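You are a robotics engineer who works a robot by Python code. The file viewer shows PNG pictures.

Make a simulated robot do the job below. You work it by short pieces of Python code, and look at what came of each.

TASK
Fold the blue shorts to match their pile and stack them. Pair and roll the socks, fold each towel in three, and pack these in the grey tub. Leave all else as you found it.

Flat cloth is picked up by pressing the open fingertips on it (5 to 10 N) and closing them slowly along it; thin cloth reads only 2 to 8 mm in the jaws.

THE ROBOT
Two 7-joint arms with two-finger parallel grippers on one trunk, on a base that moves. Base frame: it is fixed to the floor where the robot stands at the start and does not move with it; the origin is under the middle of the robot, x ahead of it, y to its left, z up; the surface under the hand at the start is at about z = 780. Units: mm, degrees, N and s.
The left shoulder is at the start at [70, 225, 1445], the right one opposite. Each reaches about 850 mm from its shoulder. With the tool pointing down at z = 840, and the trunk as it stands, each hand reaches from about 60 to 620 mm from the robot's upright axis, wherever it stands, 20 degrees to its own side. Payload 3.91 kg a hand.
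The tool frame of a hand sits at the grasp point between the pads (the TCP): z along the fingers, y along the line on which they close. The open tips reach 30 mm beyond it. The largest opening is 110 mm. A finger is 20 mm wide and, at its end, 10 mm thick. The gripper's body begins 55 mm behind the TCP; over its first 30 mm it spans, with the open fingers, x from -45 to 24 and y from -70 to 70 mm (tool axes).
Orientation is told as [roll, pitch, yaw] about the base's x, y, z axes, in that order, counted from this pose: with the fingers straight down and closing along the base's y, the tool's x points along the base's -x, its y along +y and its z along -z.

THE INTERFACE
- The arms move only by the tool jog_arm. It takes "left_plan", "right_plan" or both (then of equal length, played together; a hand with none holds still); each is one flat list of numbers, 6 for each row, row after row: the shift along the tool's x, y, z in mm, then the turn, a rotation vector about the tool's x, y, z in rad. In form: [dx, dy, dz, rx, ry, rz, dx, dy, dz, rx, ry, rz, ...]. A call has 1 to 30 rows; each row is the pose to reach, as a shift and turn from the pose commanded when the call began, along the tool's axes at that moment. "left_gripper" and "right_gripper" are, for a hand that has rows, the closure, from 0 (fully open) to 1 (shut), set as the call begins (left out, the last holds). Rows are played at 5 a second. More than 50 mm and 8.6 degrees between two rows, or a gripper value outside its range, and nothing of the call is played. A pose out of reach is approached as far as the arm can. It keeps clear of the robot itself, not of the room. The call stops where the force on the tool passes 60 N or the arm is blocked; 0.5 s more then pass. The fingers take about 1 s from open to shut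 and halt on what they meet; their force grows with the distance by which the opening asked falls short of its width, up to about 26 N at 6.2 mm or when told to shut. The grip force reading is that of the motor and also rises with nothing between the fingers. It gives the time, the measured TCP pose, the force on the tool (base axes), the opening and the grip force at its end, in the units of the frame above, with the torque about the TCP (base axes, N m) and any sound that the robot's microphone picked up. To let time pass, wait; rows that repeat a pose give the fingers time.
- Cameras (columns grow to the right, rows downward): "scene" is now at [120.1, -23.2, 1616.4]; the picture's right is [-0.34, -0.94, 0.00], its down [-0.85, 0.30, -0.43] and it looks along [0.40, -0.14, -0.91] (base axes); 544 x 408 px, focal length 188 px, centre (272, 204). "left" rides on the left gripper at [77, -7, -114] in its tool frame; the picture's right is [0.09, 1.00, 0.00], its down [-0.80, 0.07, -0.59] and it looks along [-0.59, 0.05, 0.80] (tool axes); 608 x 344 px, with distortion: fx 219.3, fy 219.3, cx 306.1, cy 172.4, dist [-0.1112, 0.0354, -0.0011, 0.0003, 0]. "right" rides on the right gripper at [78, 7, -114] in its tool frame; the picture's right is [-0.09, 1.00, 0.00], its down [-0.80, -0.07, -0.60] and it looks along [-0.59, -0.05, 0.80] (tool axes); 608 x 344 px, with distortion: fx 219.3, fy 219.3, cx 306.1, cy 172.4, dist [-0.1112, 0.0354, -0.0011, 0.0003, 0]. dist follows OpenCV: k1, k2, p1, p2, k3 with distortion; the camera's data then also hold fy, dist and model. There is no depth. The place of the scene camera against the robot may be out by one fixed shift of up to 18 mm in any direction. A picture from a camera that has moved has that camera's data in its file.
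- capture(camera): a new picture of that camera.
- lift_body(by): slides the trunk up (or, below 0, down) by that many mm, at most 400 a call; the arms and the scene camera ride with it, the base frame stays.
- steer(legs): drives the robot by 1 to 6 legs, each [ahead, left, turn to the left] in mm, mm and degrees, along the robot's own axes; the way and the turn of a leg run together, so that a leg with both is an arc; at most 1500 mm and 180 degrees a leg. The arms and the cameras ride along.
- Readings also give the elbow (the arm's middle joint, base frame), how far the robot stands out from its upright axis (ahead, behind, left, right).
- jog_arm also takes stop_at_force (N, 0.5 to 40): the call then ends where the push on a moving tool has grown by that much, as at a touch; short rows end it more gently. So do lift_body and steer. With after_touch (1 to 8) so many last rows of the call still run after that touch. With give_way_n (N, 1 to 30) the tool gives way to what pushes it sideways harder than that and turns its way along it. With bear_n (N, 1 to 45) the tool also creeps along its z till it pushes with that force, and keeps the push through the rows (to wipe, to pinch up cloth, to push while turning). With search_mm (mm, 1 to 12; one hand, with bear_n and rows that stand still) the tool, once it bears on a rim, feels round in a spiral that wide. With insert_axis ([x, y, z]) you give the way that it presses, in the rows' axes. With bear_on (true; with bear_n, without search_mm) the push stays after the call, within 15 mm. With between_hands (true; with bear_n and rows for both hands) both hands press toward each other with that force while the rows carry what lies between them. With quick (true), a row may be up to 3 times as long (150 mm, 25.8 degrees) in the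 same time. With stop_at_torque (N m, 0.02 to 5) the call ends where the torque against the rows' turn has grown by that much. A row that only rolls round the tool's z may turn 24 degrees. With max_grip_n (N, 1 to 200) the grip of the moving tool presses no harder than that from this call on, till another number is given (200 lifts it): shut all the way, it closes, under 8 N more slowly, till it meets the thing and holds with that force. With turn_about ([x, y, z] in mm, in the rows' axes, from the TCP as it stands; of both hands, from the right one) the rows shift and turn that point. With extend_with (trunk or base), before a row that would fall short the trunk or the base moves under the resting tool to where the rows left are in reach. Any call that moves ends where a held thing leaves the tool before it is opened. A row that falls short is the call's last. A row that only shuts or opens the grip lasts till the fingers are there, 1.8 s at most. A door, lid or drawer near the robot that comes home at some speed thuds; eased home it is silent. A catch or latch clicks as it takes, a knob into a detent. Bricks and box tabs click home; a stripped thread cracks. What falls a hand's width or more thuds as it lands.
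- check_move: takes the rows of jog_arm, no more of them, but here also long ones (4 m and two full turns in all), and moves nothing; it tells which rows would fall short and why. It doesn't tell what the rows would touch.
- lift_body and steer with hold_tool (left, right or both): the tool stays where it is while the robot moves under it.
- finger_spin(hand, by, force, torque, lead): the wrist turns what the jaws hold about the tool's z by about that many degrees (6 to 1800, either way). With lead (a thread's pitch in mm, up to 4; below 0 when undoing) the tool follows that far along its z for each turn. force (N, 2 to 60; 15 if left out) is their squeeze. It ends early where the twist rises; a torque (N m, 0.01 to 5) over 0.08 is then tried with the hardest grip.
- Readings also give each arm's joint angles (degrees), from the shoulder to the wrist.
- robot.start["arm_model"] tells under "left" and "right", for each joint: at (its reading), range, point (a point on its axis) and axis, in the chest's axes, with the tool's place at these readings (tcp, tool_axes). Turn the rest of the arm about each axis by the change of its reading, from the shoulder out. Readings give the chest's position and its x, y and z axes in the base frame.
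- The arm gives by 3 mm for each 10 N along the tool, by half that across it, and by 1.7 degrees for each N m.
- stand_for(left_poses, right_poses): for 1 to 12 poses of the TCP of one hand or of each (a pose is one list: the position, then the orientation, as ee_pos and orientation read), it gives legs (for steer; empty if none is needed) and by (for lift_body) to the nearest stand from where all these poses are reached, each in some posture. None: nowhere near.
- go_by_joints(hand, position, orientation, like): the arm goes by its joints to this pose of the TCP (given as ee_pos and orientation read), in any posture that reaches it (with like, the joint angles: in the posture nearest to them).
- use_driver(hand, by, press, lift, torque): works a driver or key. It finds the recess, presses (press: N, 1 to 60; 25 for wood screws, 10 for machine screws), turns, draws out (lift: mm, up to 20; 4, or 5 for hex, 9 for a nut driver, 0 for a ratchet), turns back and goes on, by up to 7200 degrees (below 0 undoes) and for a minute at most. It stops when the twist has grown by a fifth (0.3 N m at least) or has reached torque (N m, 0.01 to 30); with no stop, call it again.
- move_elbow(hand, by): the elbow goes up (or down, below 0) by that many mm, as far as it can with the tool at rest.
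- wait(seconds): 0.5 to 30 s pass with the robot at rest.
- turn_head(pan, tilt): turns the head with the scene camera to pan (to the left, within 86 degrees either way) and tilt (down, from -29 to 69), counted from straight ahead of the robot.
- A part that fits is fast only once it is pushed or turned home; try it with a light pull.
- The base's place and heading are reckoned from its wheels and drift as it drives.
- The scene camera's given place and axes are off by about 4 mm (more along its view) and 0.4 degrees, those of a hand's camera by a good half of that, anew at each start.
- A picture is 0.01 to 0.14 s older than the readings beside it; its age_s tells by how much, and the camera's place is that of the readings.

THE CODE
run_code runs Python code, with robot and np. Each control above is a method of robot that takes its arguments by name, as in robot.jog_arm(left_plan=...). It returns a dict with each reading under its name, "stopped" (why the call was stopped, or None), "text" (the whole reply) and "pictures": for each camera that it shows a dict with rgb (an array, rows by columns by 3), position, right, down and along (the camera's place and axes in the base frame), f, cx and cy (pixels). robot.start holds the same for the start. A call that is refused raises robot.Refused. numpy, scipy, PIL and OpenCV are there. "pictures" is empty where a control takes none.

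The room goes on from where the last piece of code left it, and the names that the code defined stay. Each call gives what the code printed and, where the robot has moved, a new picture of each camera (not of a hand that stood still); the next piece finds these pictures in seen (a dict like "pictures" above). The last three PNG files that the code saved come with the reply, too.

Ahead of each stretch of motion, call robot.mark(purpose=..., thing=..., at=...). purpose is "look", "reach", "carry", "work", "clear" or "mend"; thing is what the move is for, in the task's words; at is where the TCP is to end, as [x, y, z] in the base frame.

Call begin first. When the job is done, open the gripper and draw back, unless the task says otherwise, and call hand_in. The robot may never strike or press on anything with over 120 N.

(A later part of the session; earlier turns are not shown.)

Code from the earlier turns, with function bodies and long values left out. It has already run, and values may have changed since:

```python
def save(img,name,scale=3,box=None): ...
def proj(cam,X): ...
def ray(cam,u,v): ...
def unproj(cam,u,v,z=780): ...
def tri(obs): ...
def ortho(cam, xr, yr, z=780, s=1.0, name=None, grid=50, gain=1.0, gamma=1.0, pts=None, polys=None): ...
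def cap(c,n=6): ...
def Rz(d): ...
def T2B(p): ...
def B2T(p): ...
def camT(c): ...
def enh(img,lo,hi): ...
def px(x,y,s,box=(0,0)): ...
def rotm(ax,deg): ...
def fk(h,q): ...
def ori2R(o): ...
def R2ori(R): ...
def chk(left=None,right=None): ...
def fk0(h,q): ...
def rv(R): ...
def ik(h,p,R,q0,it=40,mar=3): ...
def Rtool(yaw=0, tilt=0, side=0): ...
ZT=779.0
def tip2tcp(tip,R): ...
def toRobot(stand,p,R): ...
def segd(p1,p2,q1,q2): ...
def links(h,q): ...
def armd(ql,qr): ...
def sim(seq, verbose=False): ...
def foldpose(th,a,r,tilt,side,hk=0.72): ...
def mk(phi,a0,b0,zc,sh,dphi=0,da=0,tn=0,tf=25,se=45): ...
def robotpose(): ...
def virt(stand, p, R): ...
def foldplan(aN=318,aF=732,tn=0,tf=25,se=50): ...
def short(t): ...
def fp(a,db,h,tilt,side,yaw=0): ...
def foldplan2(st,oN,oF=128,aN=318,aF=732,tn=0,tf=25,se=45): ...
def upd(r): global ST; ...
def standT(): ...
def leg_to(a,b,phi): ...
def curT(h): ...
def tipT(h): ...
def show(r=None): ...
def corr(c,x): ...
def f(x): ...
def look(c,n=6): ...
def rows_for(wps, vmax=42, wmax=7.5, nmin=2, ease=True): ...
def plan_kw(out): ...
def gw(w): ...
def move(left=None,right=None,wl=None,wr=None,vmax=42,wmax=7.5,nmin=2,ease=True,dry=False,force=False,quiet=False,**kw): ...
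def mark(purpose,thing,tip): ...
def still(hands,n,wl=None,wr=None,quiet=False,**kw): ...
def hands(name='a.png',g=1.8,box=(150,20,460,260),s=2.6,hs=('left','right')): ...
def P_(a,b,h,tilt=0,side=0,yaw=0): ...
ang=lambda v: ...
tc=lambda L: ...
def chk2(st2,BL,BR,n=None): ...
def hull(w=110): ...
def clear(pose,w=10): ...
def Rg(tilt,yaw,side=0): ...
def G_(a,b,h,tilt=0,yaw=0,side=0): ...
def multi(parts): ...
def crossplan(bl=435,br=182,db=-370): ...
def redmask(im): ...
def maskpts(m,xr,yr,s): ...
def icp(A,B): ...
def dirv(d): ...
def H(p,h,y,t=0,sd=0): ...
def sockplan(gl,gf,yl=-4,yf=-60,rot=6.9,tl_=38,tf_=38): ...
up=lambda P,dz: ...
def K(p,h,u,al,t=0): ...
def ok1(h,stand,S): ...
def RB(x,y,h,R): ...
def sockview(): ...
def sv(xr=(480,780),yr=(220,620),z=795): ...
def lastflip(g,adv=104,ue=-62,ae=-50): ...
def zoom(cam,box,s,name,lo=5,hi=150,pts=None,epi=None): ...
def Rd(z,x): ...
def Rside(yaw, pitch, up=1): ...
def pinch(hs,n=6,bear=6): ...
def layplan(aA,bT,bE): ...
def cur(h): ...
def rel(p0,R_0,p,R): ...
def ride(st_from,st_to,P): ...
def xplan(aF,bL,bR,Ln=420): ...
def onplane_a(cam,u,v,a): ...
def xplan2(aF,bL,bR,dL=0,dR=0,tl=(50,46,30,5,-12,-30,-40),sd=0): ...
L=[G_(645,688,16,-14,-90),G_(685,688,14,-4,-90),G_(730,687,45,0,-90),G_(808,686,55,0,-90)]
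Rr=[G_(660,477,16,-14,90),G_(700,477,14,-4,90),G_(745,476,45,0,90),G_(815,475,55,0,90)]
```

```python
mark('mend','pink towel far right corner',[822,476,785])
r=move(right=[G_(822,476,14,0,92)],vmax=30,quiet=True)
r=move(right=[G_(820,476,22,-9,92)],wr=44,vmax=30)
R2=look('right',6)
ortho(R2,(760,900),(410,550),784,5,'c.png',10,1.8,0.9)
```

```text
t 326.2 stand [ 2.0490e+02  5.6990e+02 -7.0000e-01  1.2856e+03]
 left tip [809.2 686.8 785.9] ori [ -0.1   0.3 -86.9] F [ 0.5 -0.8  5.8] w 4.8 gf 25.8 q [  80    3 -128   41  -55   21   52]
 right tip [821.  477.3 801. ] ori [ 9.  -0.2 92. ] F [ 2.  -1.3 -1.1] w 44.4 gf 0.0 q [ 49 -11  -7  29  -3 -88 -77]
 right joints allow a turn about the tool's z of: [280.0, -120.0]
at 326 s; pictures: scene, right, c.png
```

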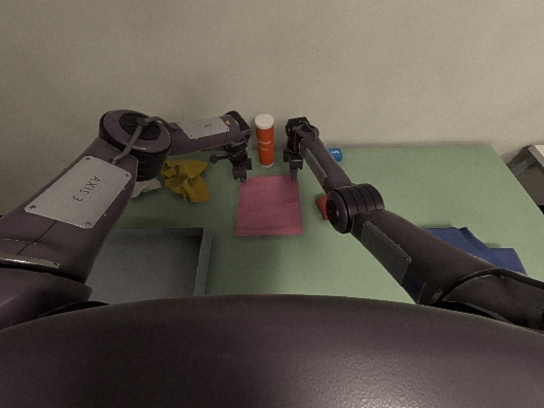

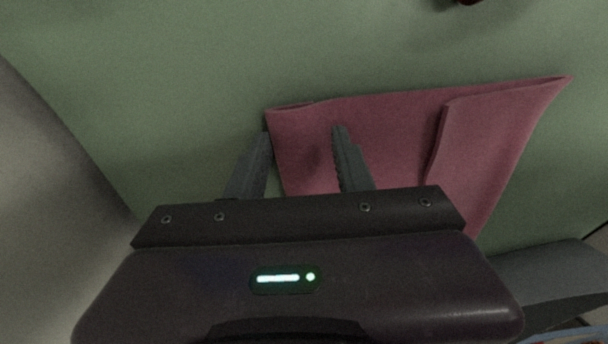

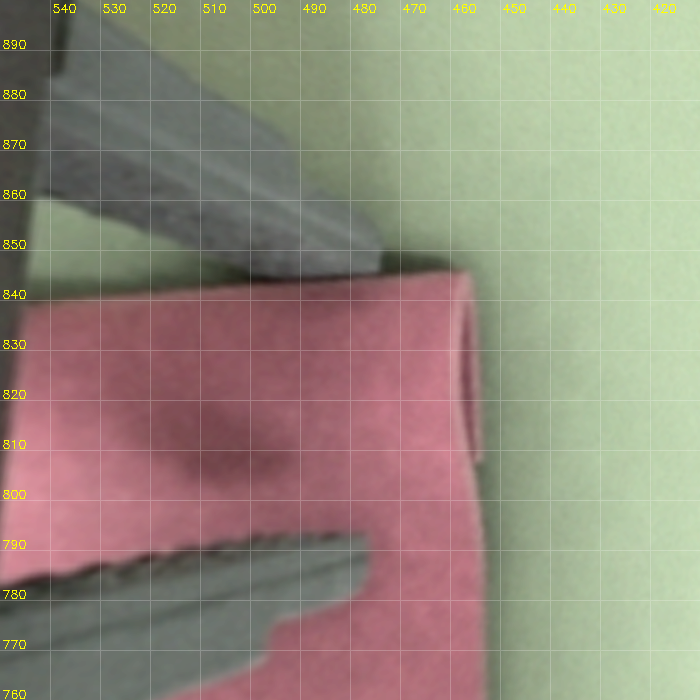

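```python
r=move(right=[G_(826,477,8,-5,93)],vmax=25,quiet=True)
r=pinch(['right'],n=5,bear=6)
hands('a.png')
```

```text
t 330.1 stand [ 2.0490e+02  5.6990e+02 -7.0000e-01  1.2857e+03]
 left tip [809.  686.6 785.9] ori [ -0.1   0.3 -86.8] F [ 1.9 -1.6  6.1] w 4.8 gf 26.3 q [  80    3 -128   41  -55   21   52]
 right tip [825.6 476.6 785.3] ori [ 5.  -0.5 93. ] F [1.4 1.2 6.1] w 5.5 gf 25.4 q [ 46 -10  -8  32  -4 -84 -77]
 right joints allow a turn about the tool's z of: [280.0, -120.0]
at 330 s; pictures: scene, right, a.png
```

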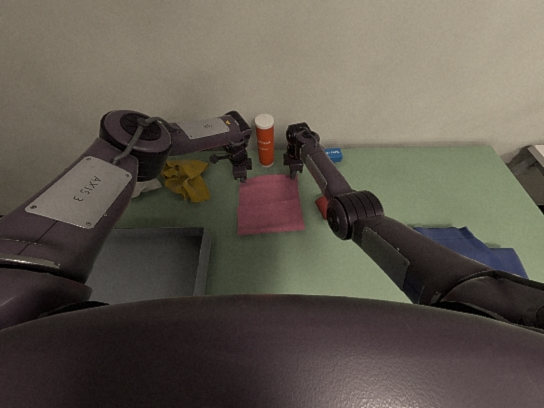

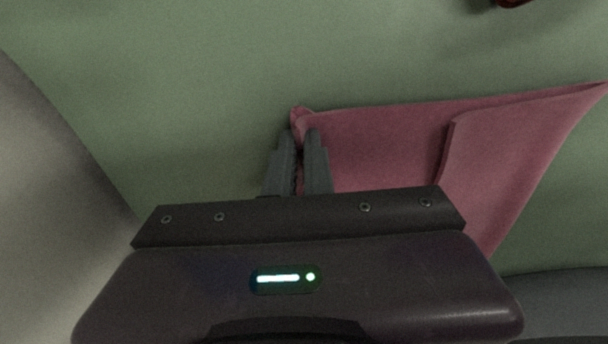

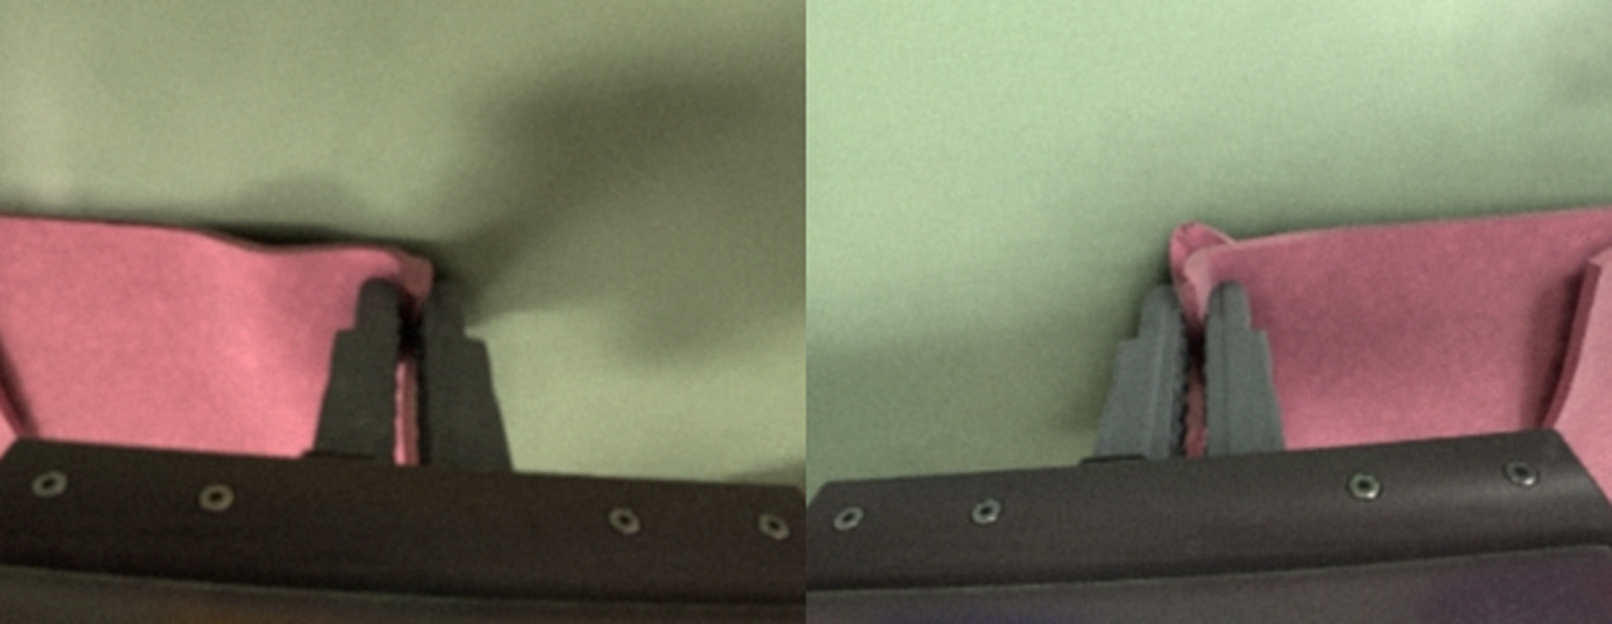

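```python
S2=look('scene',6)
ortho(S2,(450,900),(380,800),783,2,'b.png',50,1.8,0.9)
P=[(-22,45,5),(-72,84,14),(-120,86,25),(-160,60,36),(-191,24,42)]
L=[G_(809+a,687,h,t,-89) for a,h,t in P];Rr=[G_(825+a,477,h,t,91) for a,h,t in P]
print([clear(p,26) for p in L])
if move(left=L,right=Rr,vmax=32,dry=True):
    mark('work','pink towel: fold last third',L[-1][0])
    r=move(left=L,right=Rr,vmax=32)
    S2=look('scene',6)
    ortho(S2,(450,900),(380,800),790,2,'a.png',50,1.8,0.9)
    hands('c.png',box=(100,20,510,230),s=2)
```

```text
[(124, 43), (149, 79), (133, 77), (87, 48), (40, 10)]
rows 10 every row is in reach
t 332.5 stand [ 2.0490e+02  5.6990e+02 -7.0000e-01  1.2856e+03]
 left tip [616.7 688.  800.9] ori [ 42.3  -0.6 -89.5] F [ 1.8 -2.2  0.2] w 4.6 gf 25.9 q [  82   26 -141  116  -22  -69   68]
 right tip [632.4 475.6 801. ] ori [-42.    0.6  90.9] F [ 2.3  1.6 -0.6] w 5.3 gf 25.4 q [ 14  38 -78 110  44 -60 -51]
 left joints allow a turn about the tool's z of: [260.0, -270.0] | right joints allow a turn about the tool's z of: [190.0, -270.0]
at 333 s; pictures: scene, right, left, b.png, a.png, c.png
```

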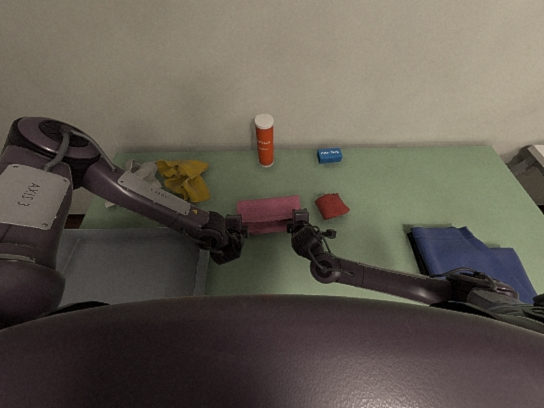

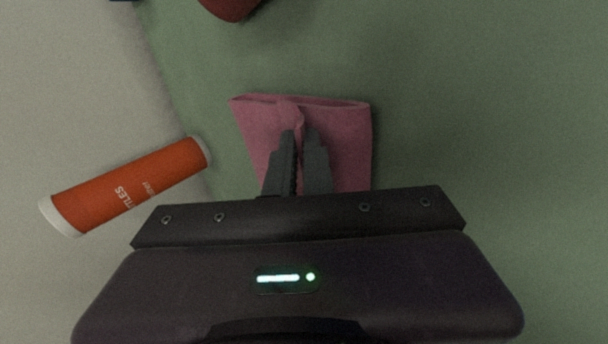

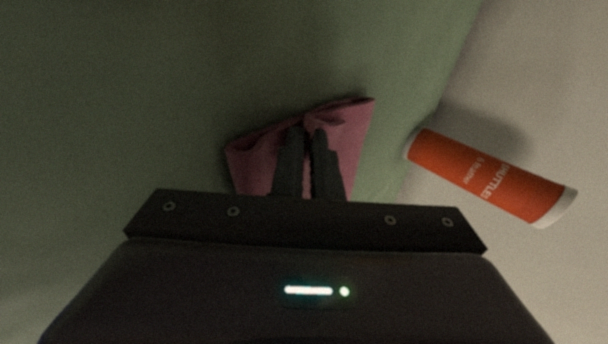

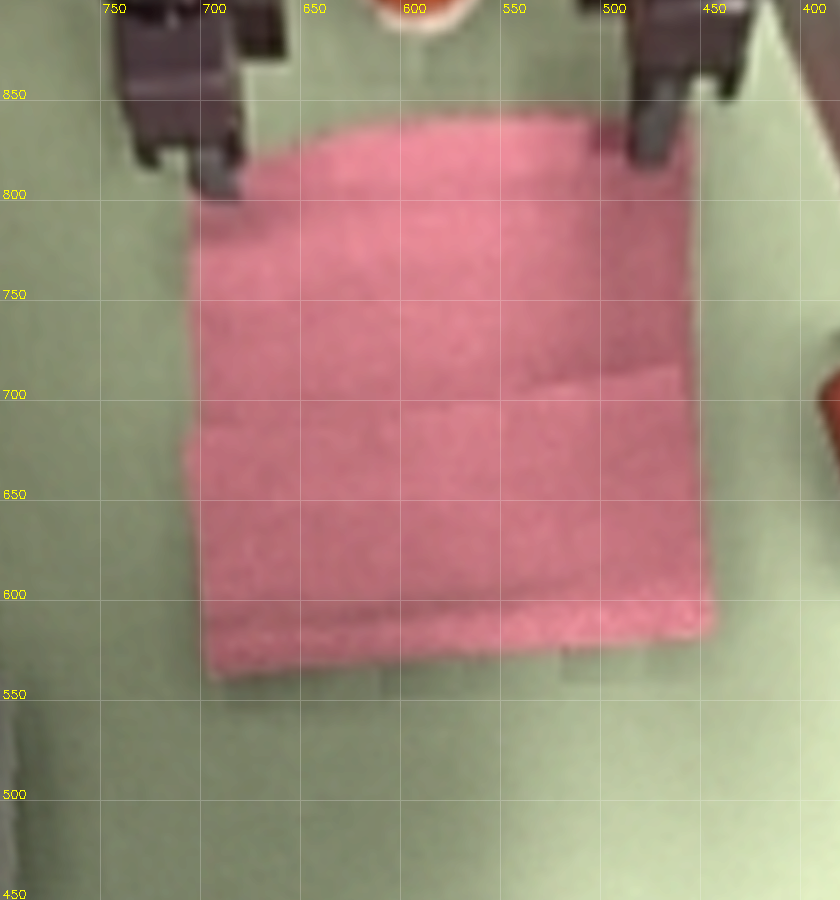

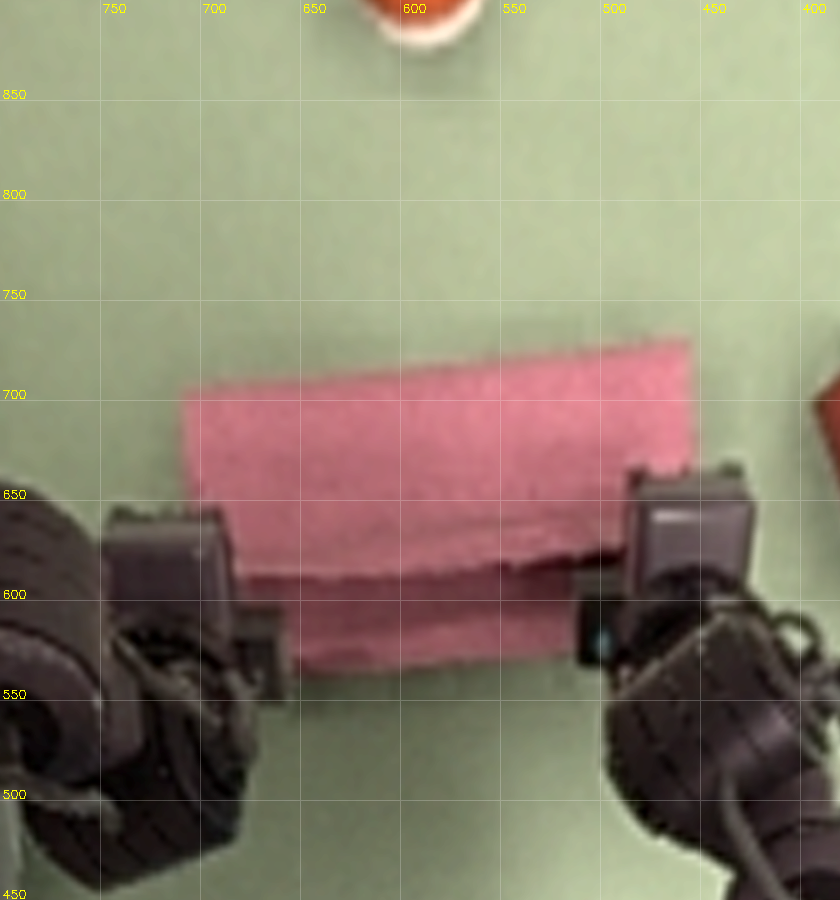

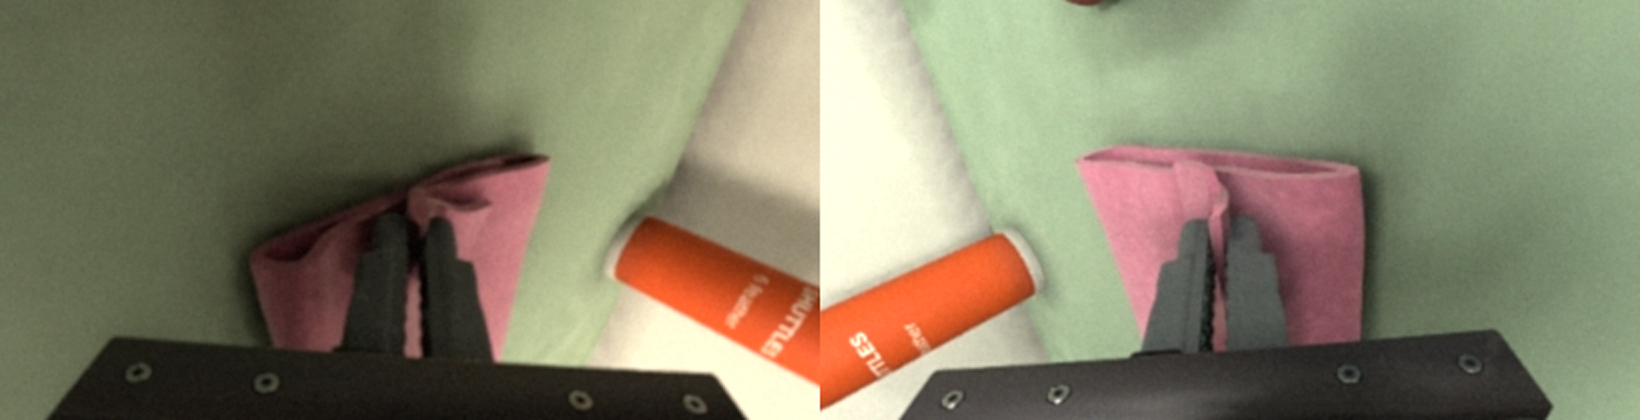

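```python
mark('clear','pink towel',[560,688,830])
r=move(left=[G_(613,688,24,36,-89)],right=[G_(628,476,24,36,91)],wl=34,wr=34,vmax=6,nmin=4)
S2=look('scene',6)
ortho(S2,(450,900),(380,800),790,2,'a.png',50,1.8,0.9)
hands('c.png',box=(180,40,430,220),s=3.3,g=2.2)
```

```text
t 333.7 stand [ 2.0490e+02  5.6980e+02 -7.0000e-01  1.2855e+03]
 left tip [612.9 688.3 802.7] ori [ 35.6  -0.6 -89. ] F [ 1.2 -1.6  1.2] w 33.4 gf 0.0 q [  79   32 -132  116  -34  -62   68]
 right tip [628.1 476.4 803.1] ori [-36.3   0.8  90.4] F [ 2.   0.4 -0.5] w 33.9 gf 0.1 q [ 11  38 -70 112  32 -66 -47]
 left joints allow a turn about the tool's z of: [260.0, -280.0] | right joints allow a turn about the tool's z of: [150.0, -270.0]
at 334 s; pictures: scene, right, left, a.png, c.png
```

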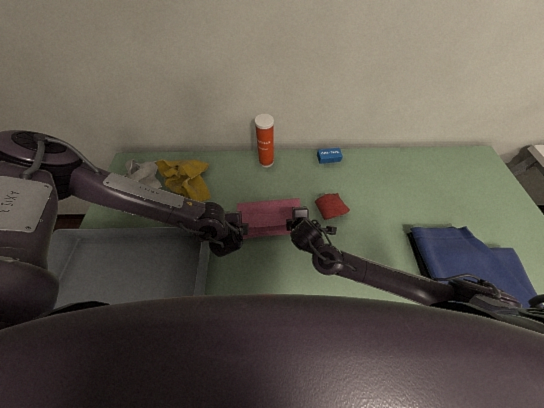

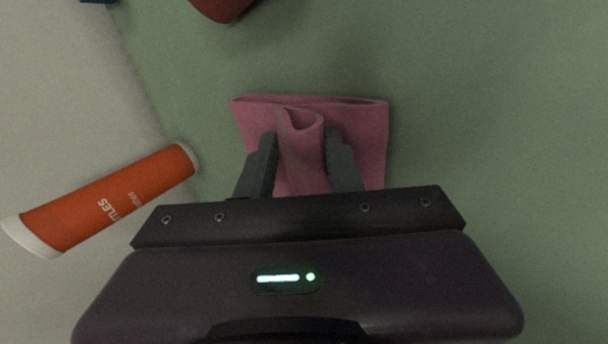

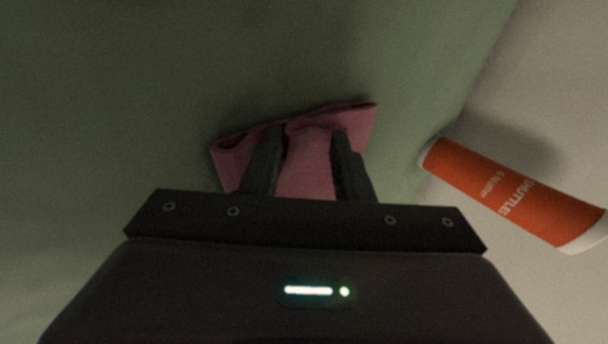

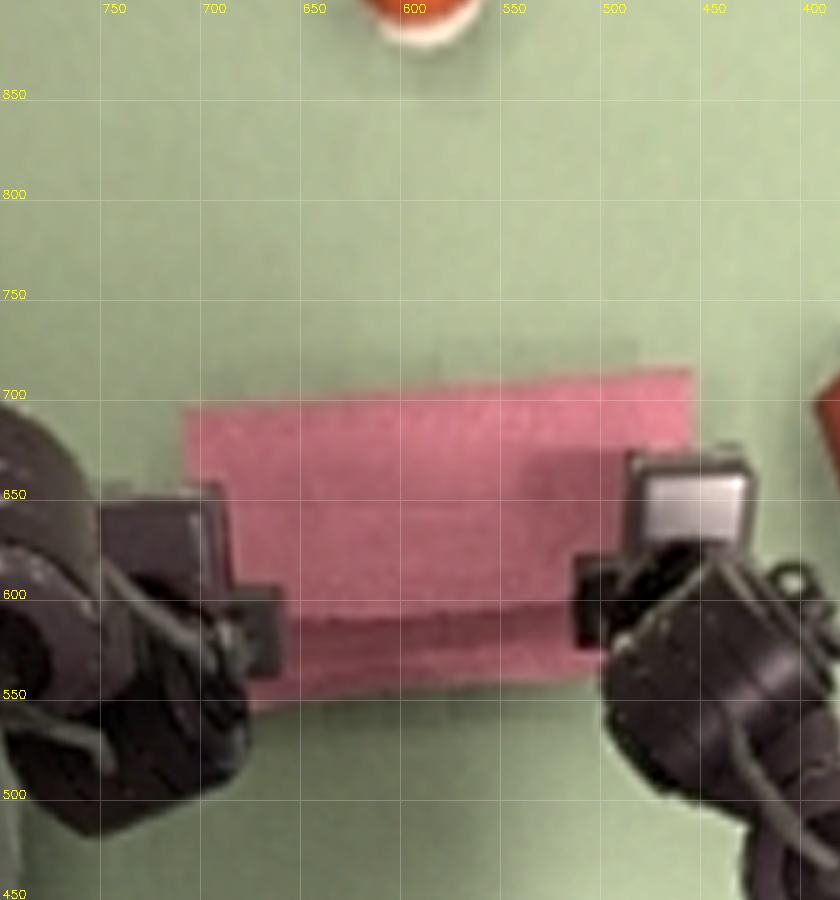

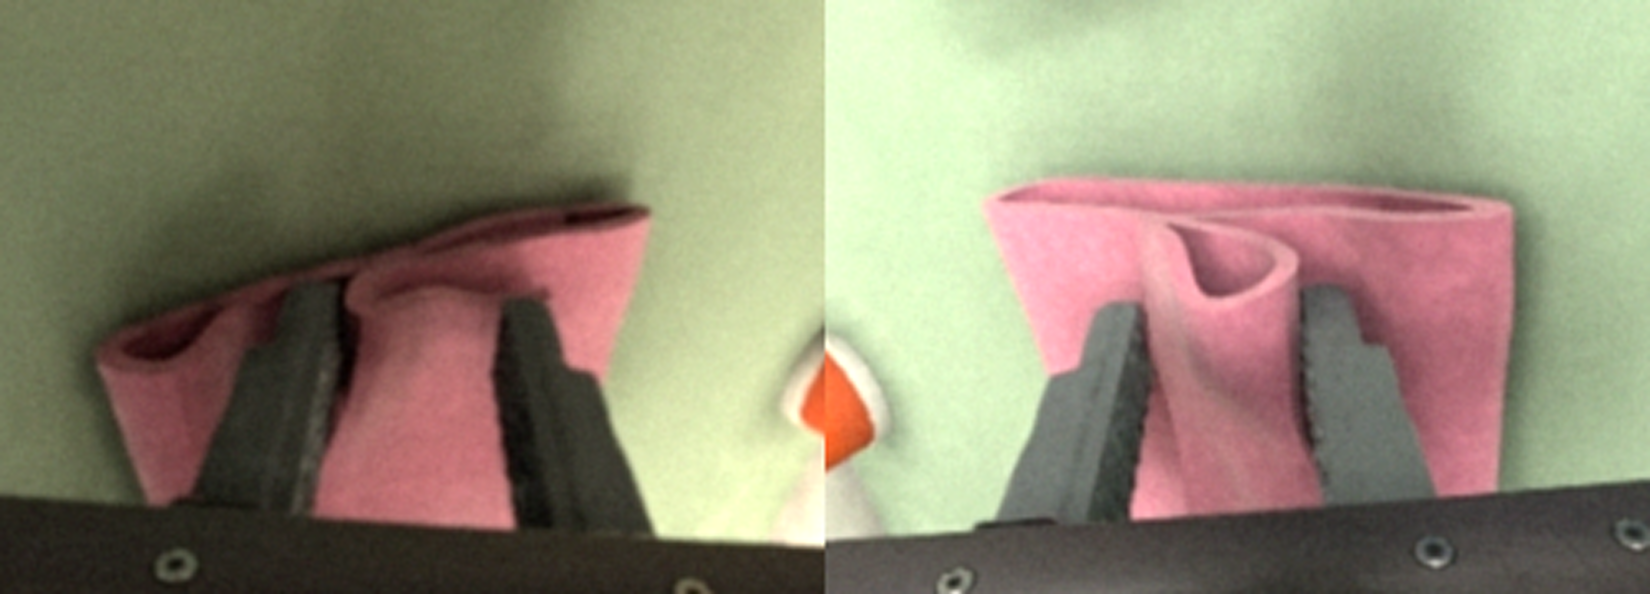

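```python
L2=look('left',6);R2=look('right',6)
for nm,cam,pts in (('L',L2,[(100,352),(348,295),(440,290),(550,292),(650,208),(420,250)]),('R',R2,[(1512-825,208),(1298-825,270),(1215-825,300),(1165-825,225),(988-825,203)])):
    for p in pts:
        u,v=px(*p,3.3,(180,40));d=ray(cam,u,v)
        bb=706 if nm=='L' else 455
        X=cam['position']+d*(bb-cam['position'][1])/d[1]
        print(nm,p,X.round(),[unproj(cam,u,v,z).round()[:2].tolist() for z in (785,795,805)])
```

```text
L (100, 352) [543. 706. 812.] [[548.0, 691.0], [546.0, 697.0], [544.0, 702.0]]
L (348, 295) [588. 706. 810.] [[604.0, 692.0], [598.0, 698.0], [592.0, 703.0]]
L (440, 290) [606. 706. 815.] [[632.0, 688.0], [623.0, 694.0], [615.0, 700.0]]
L (550, 292) [627. 706. 824.] [[673.0, 680.0], [662.0, 687.0], [650.0, 693.0]]
L (650, 208) [698. 706. 794.] [[710.0, 702.0], [696.0, 707.0], [681.0, 712.0]]
L (420, 250) [615. 706. 797.] [[624.0, 700.0], [616.0, 705.0], [608.0, 710.0]]
R (687, 208) [580. 455. 757.] [[572.0, 445.0], [569.0, 442.0], [566.0, 438.0]]
R (473, 270) [605. 455. 808.] [[620.0, 467.0], [613.0, 462.0], [607.0, 457.0]]
R (390, 300) [611. 455. 826.] [[646.0, 480.0], [637.0, 474.0], [629.0, 468.0]]
R (340, 225) [647. 455. 799.] [[660.0, 461.0], [650.0, 457.0], [641.0, 452.0]]
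R (163, 203) [707. 455. 804.] [[735.0, 464.0], [720.0, 459.0], [705.0, 454.0]]
at 334 s; pictures: none, as the robot has not moved
```

```python
def FF(a,b,h,t,w,yaw):
    # pose with the far finger's inner tip at (a,b,h)
    R=Rg(t,yaw);y=R[:,1]*np.sign(R[0,1])
    return (np.array([a,b,ZT+h])-y*w/2,R)
w=56
L=[FF(660,684,52,10,w,-88),FF(672,684,34,-15,w,-88),FF(666,684,19,-22,w,-88),FF(600,682,19,-22,w,-88),FF(530,680,19,-15,w,-88),FF(500,680,75,0,w,-88)]
Rr=[FF(662,480,52,10,w,92),FF(668,480,34,-15,w,92),FF(660,480,19,-22,w,92),FF(605,478,19,-22,w,92),FF(545,476,19,-15,w,92),FF(515,476,75,0,w,92)]
L=[G_(618,687,48,30,-88)]+L[1:];Rr=[G_(630,477,48,30,92)]+Rr[1:]
if move(left=L,right=Rr,vmax=30,dry=True):
    mark('mend','pink towel: stroke the hem flat',L[-1][0])
    r=move(left=L[:3],right=Rr[:3],vmax=30,wl=w,wr=w,quiet=True)
    hands('b.png',box=(180,40,430,220),s=3.3,g=2.2)
    r=move(left=L[3:],right=Rr[3:],vmax=24)
    S2=look('scene',6)
    ortho(S2,(450,900),(380,800),790,2,'a.png',50,1.8,0.9)
```

```text
rows 16 every row is in reach
t 341.0 stand [ 2.0490e+02  5.6990e+02 -7.0000e-01  1.2852e+03]
 left tip [471.8 679.4 853.5] ori [  0.1  -0.3 -88.3] F [ 0.3 -1.  -0.8] w 56.3 gf 0.0 q [  81   35 -114  129  -71  -25   95]
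 right tip [487.  475.  853.9] ori [-0.4  0.1 91.7] F [ 1.6  0.  -1.7] w 55.9 gf 0.1 q [  82   30 -114  125  -71  -22   91]
 left joints allow a turn about the tool's z of: [280.0, -80.0] | right joints allow a turn about the tool's z of: [80.0, -270.0]
at 341 s; pictures: scene, right, left, b.png, a.png
```

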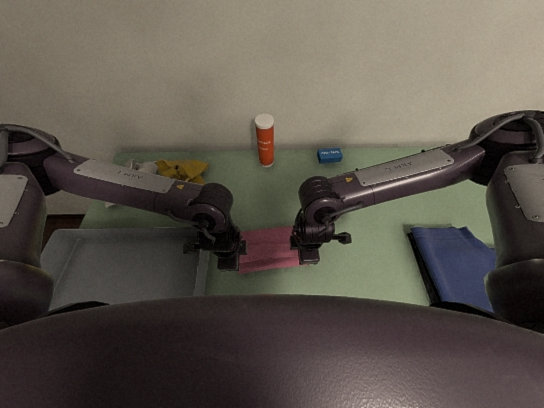

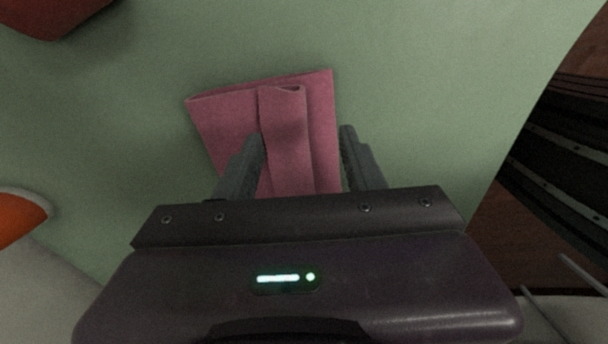

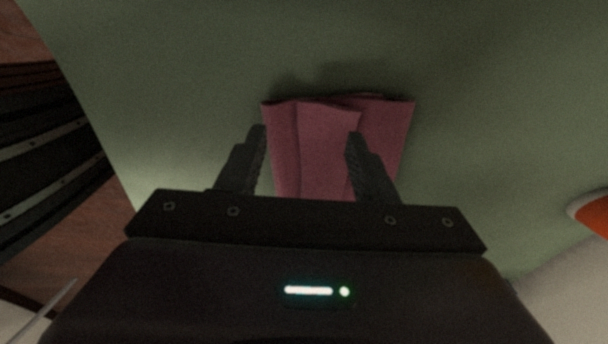

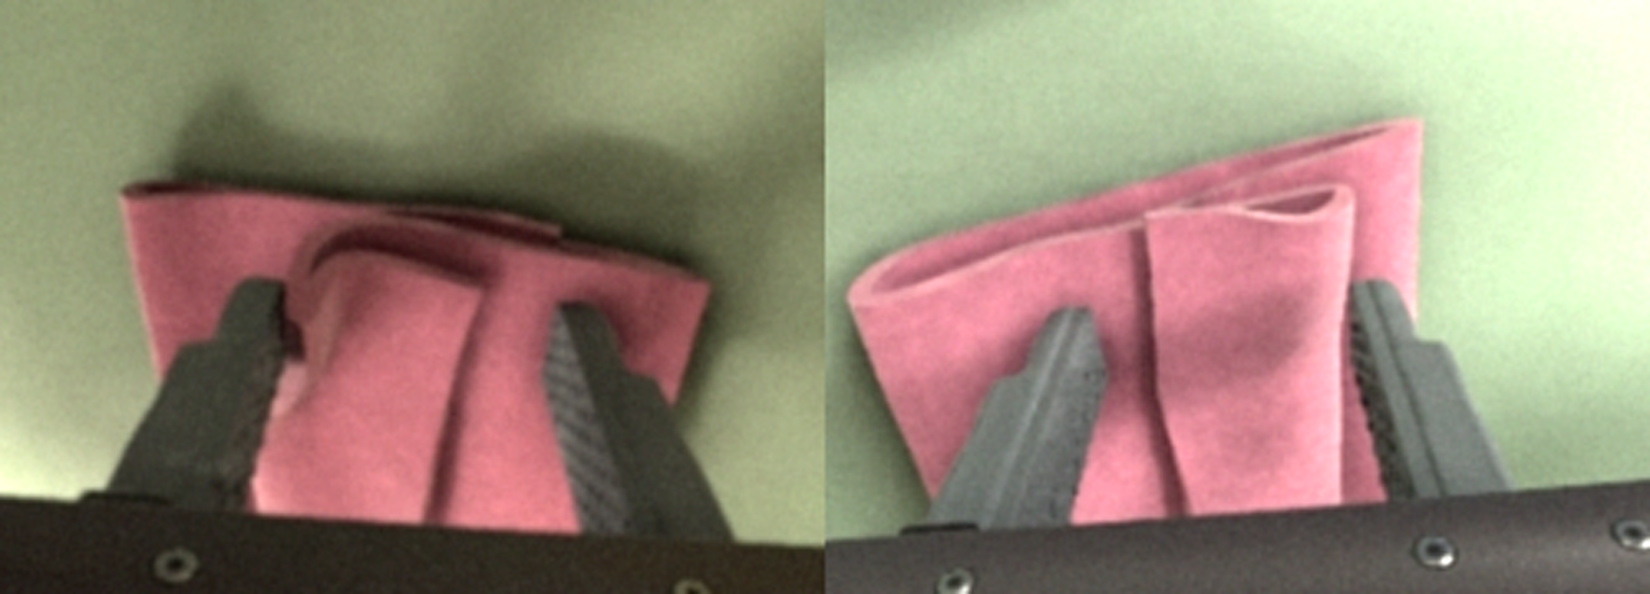

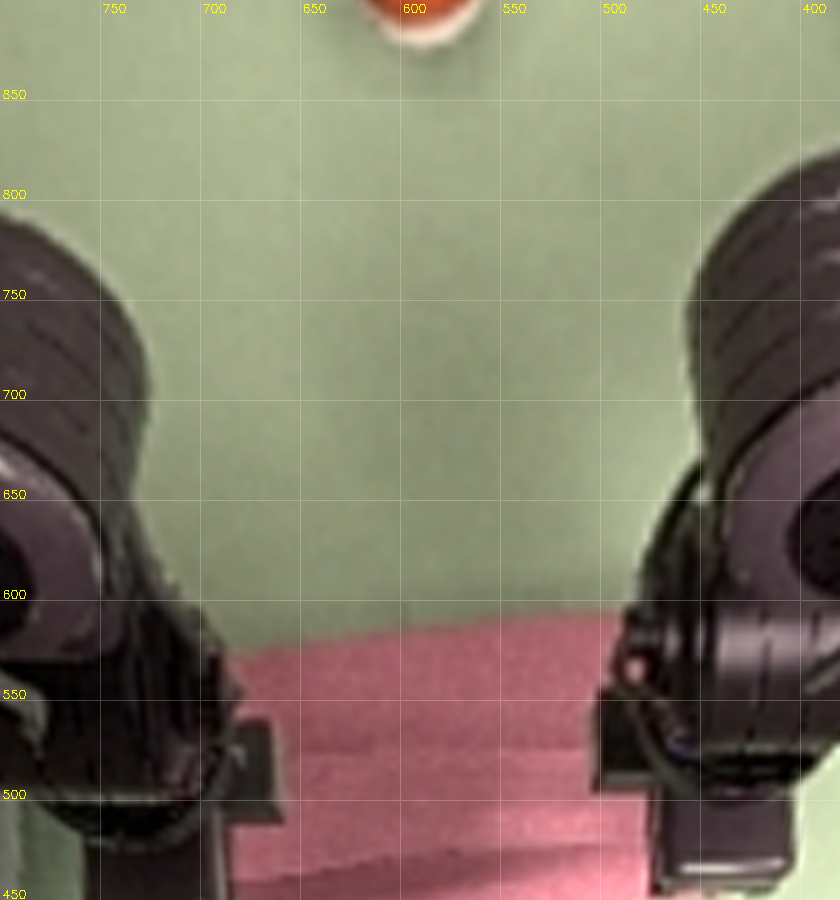

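```python
L2=look('left',6);R2=look('right',6)
ortho(L2,(400,620),(600,740),793,4,'b.png',10,2.2,0.9)
ortho(R2,(400,620),(420,560),793,4,'c.png',10,1.8,0.9)
ortho(S2,(380,700),(380,800),790,2,'a.png',50,1.8,0.9)
```

```text
at 341 s; pictures: b.png, c.png, a.png
```

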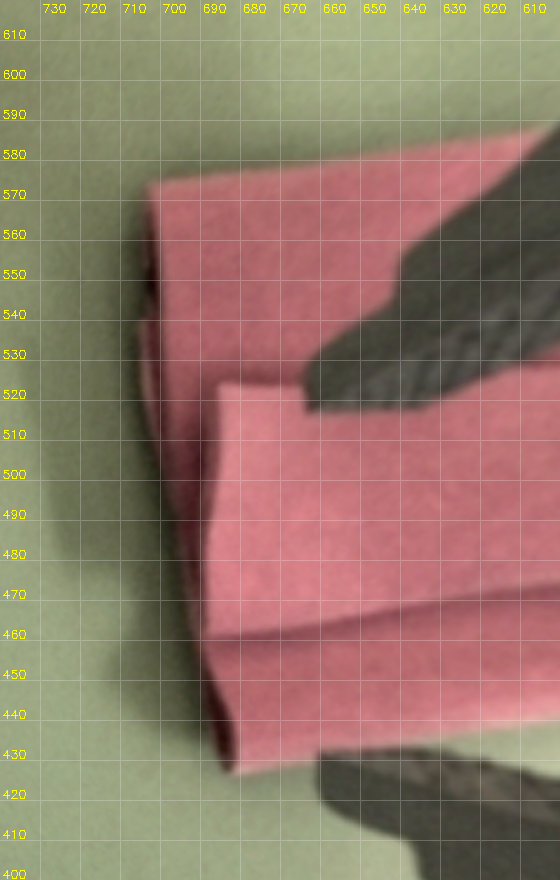

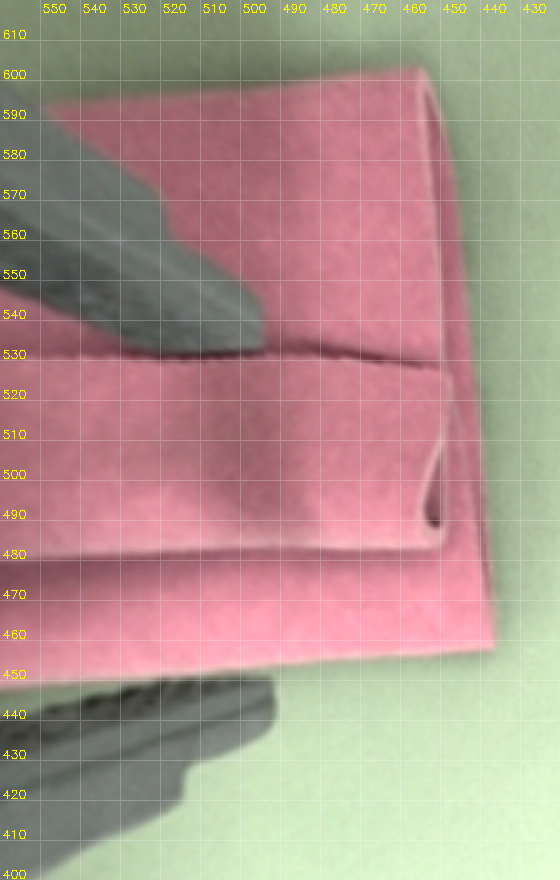

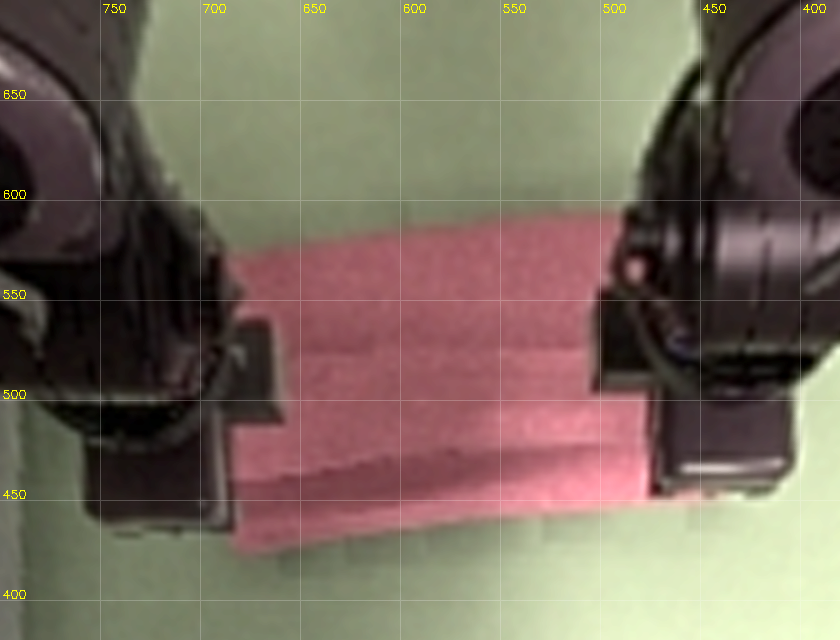

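```python
mark('mend','pink towel: unroll the hem',[541,660,790])
L=[G_(530,664,60,-4,-85),G_(543,662,40,-6,-85),G_(543,662,14,-6,-85)]
Rr=[G_(540,486,60,-4,93),G_(551,488,40,-6,93),G_(551,488,14,-6,93)]
r=move(left=L,right=Rr,vmax=26,wl=0,wr=0,quiet=True)
r=still(['left','right'],3,bear_n=4)
hands('b.png',box=(180,40,430,220),s=3.3,g=2.2)
```

```text
t 343.8 stand [ 2.0490e+02  5.6990e+02 -7.0000e-01  1.2858e+03]
 left tip [543.  662.4 791.9] ori [ -5.9   0.8 -85.2] F [ 1.3 -0.7  2. ] w 0.0 gf 19.4 q [  76   28 -114  104  -65  -14   80]
 right tip [550.5 488.1 793.3] ori [ 6.2 -0.3 93.1] F [ 1.8 -0.1  2.9] w 0.0 gf 18.3 q [  77   24 -114  101  -64  -11   72]
 left joints allow a turn about the tool's z of: [270.0, -100.0] | right joints allow a turn about the tool's z of: [110.0, -260.0]
at 344 s; pictures: scene, right, left, b.png
```

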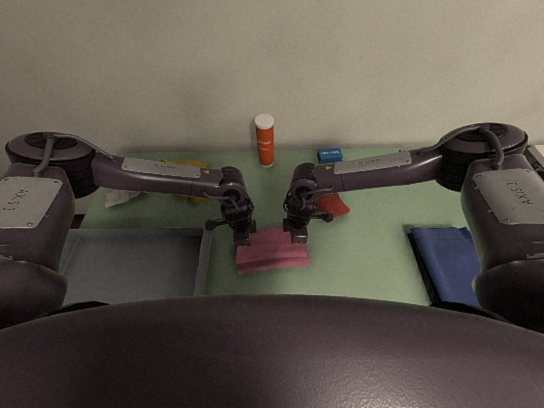

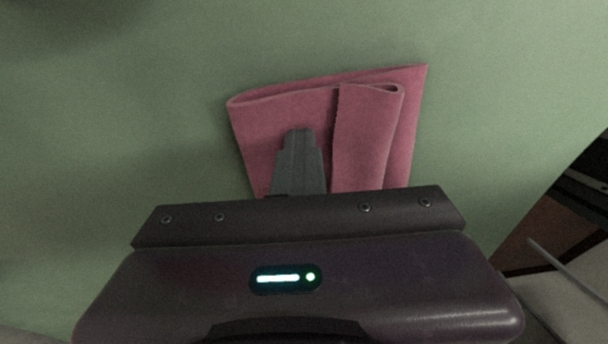

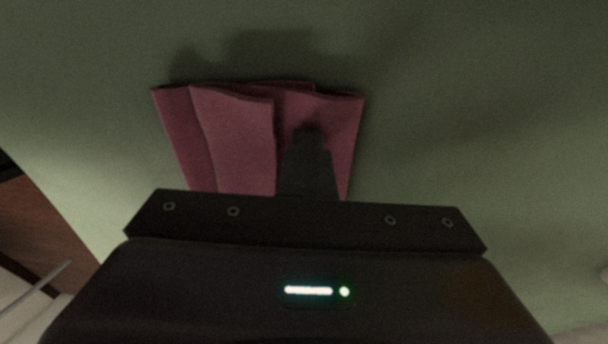

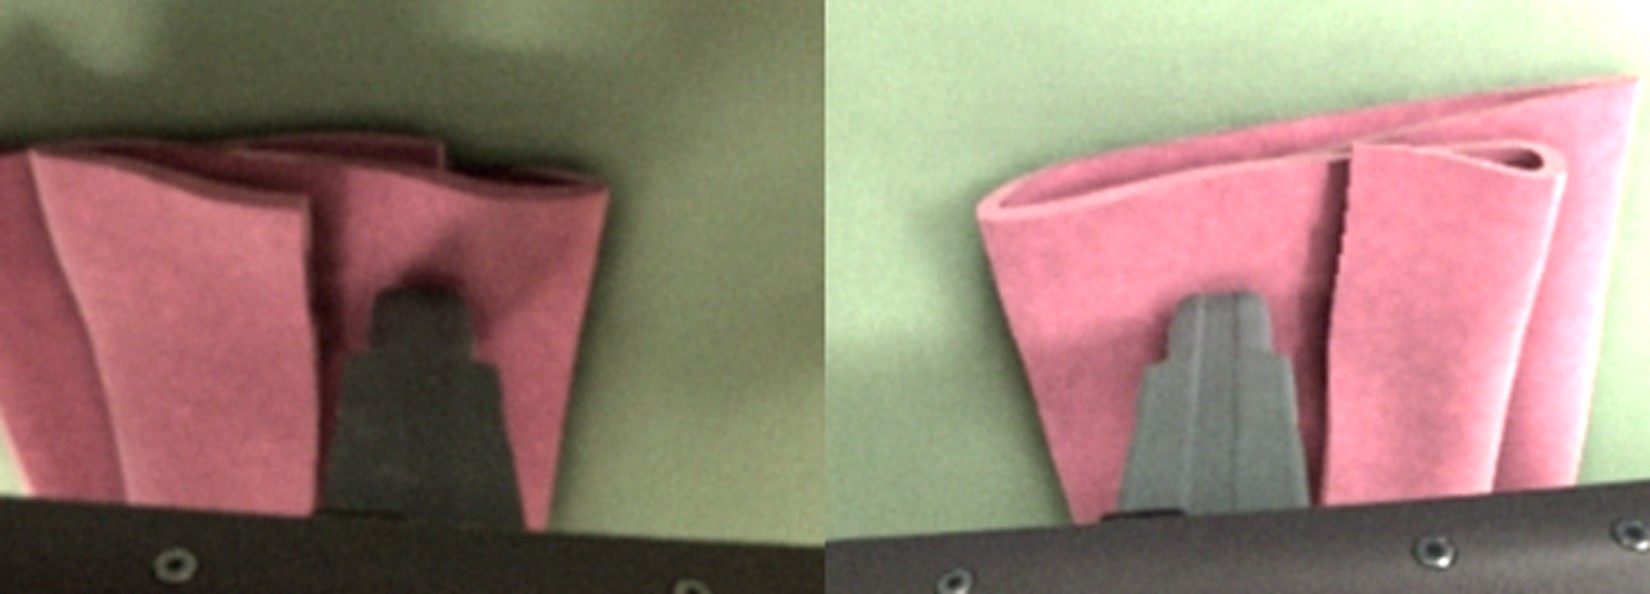

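```python
r=still(['left','right'],6,wl=100,wr=100,bear_n=4)
hands('b.png',box=(100,30,510,220),s=2,g=2.2)
S2=look('scene',6)
ortho(S2,(380,700),(380,800),790,2,'a.png',50,1.8,0.9)
```

```text
t 346.2 stand [ 2.049e+02  5.699e+02 -7.000e-01  1.286e+03]
 left tip [542.2 662.8 786.3] ori [ -5.9   0.7 -84.8] F [ 2.3 -2.   5.6] w 99.4 gf 0.0 q [  75   28 -114  103  -64  -14   80]
 right tip [549.8 488.7 795.5] ori [ 6.  -0.5 93.5] F [0.7 1.3 4.2] w 99.7 gf 0.1 q [  77   24 -114  102  -64  -11   72]
 left joints allow a turn about the tool's z of: [270.0, -100.0] | right joints allow a turn about the tool's z of: [110.0, -260.0]
at 346 s; pictures: scene, right, left, b.png, a.png
```

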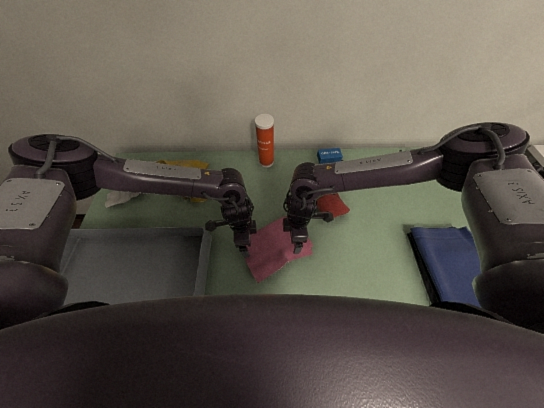

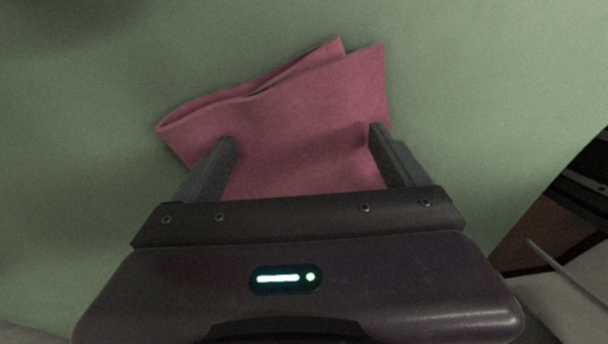

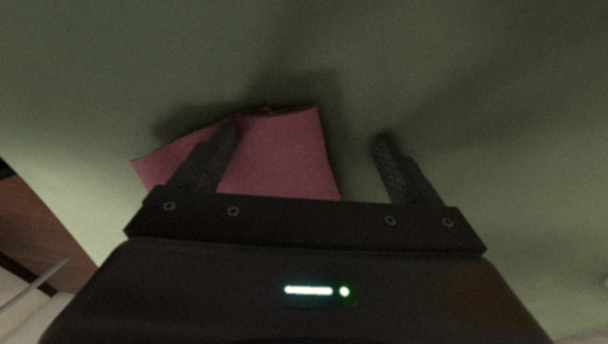

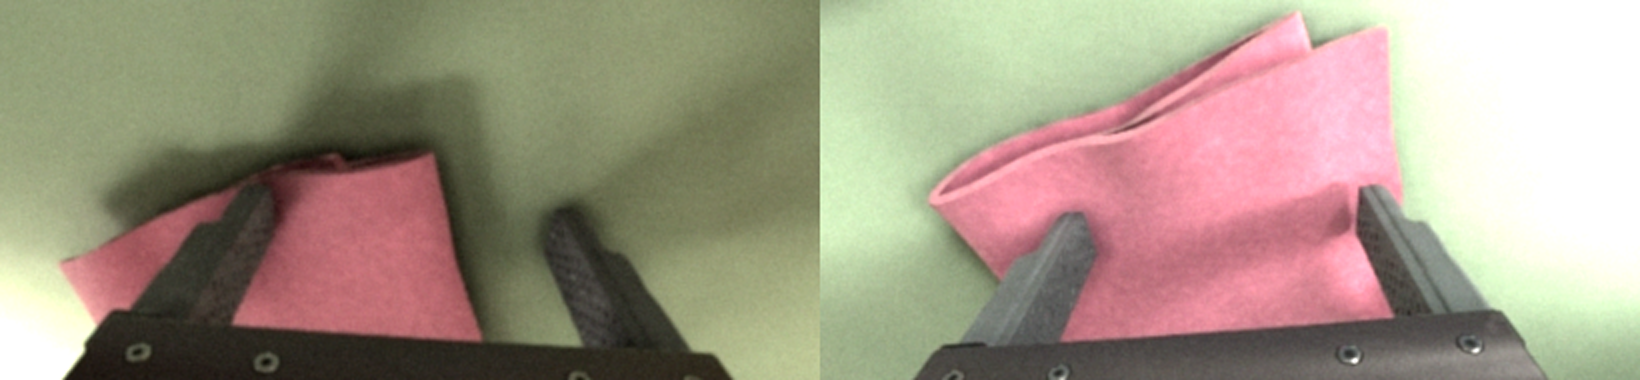

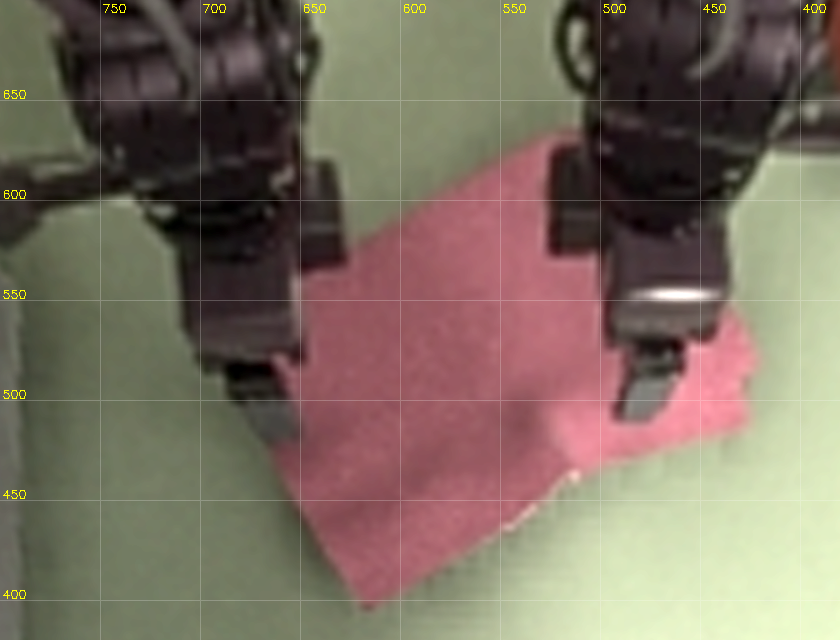

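```python
r=upd(robot.lift_body(by=85))
L=[G_(425,612,70,0,-64)];Rr=[G_(495,452,70,0,116)]
if move(left=L,right=Rr,dry=True):
    r=move(left=L,right=Rr,wl=36,wr=36)
    S2=look('scene',6);L2=look('left',6);R2=look('right',6)
    ortho(L2,(360,580),(540,720),784,4,'b.png',10,2.2,0.9)
    ortho(R2,(440,680),(390,550),784,4,'c.png',10,1.8,0.9)
    ortho(S2,(380,700),(380,800),790,2,'a.png',50,1.8,0.9)
```

```text
rows 5 every row is in reach
t 349.3 stand [ 2.049e+02  5.699e+02 -7.000e-01  1.371e+03]
 left tip [424.4 612.6 849.1] ori [ -0.1  -0.1 -64.3] F [-1.2 -2.6 -0.1] w 35.9 gf 0.0 q [  63   18 -116  113  -67  -37  119]
 right tip [494.9 451.9 849.7] ori [-1.000e-01  3.000e-01  1.159e+02] F [3.3 1.6 1.8] w 36.3 gf 0.1 q [  76   30 -125  113  -55  -27   52]
 left joints allow a turn about the tool's z of: [310.0, -60.0] | right joints allow a turn about the tool's z of: [130.0, -230.0]
at 349 s; pictures: scene, right, left, b.png, c.png, a.png
```

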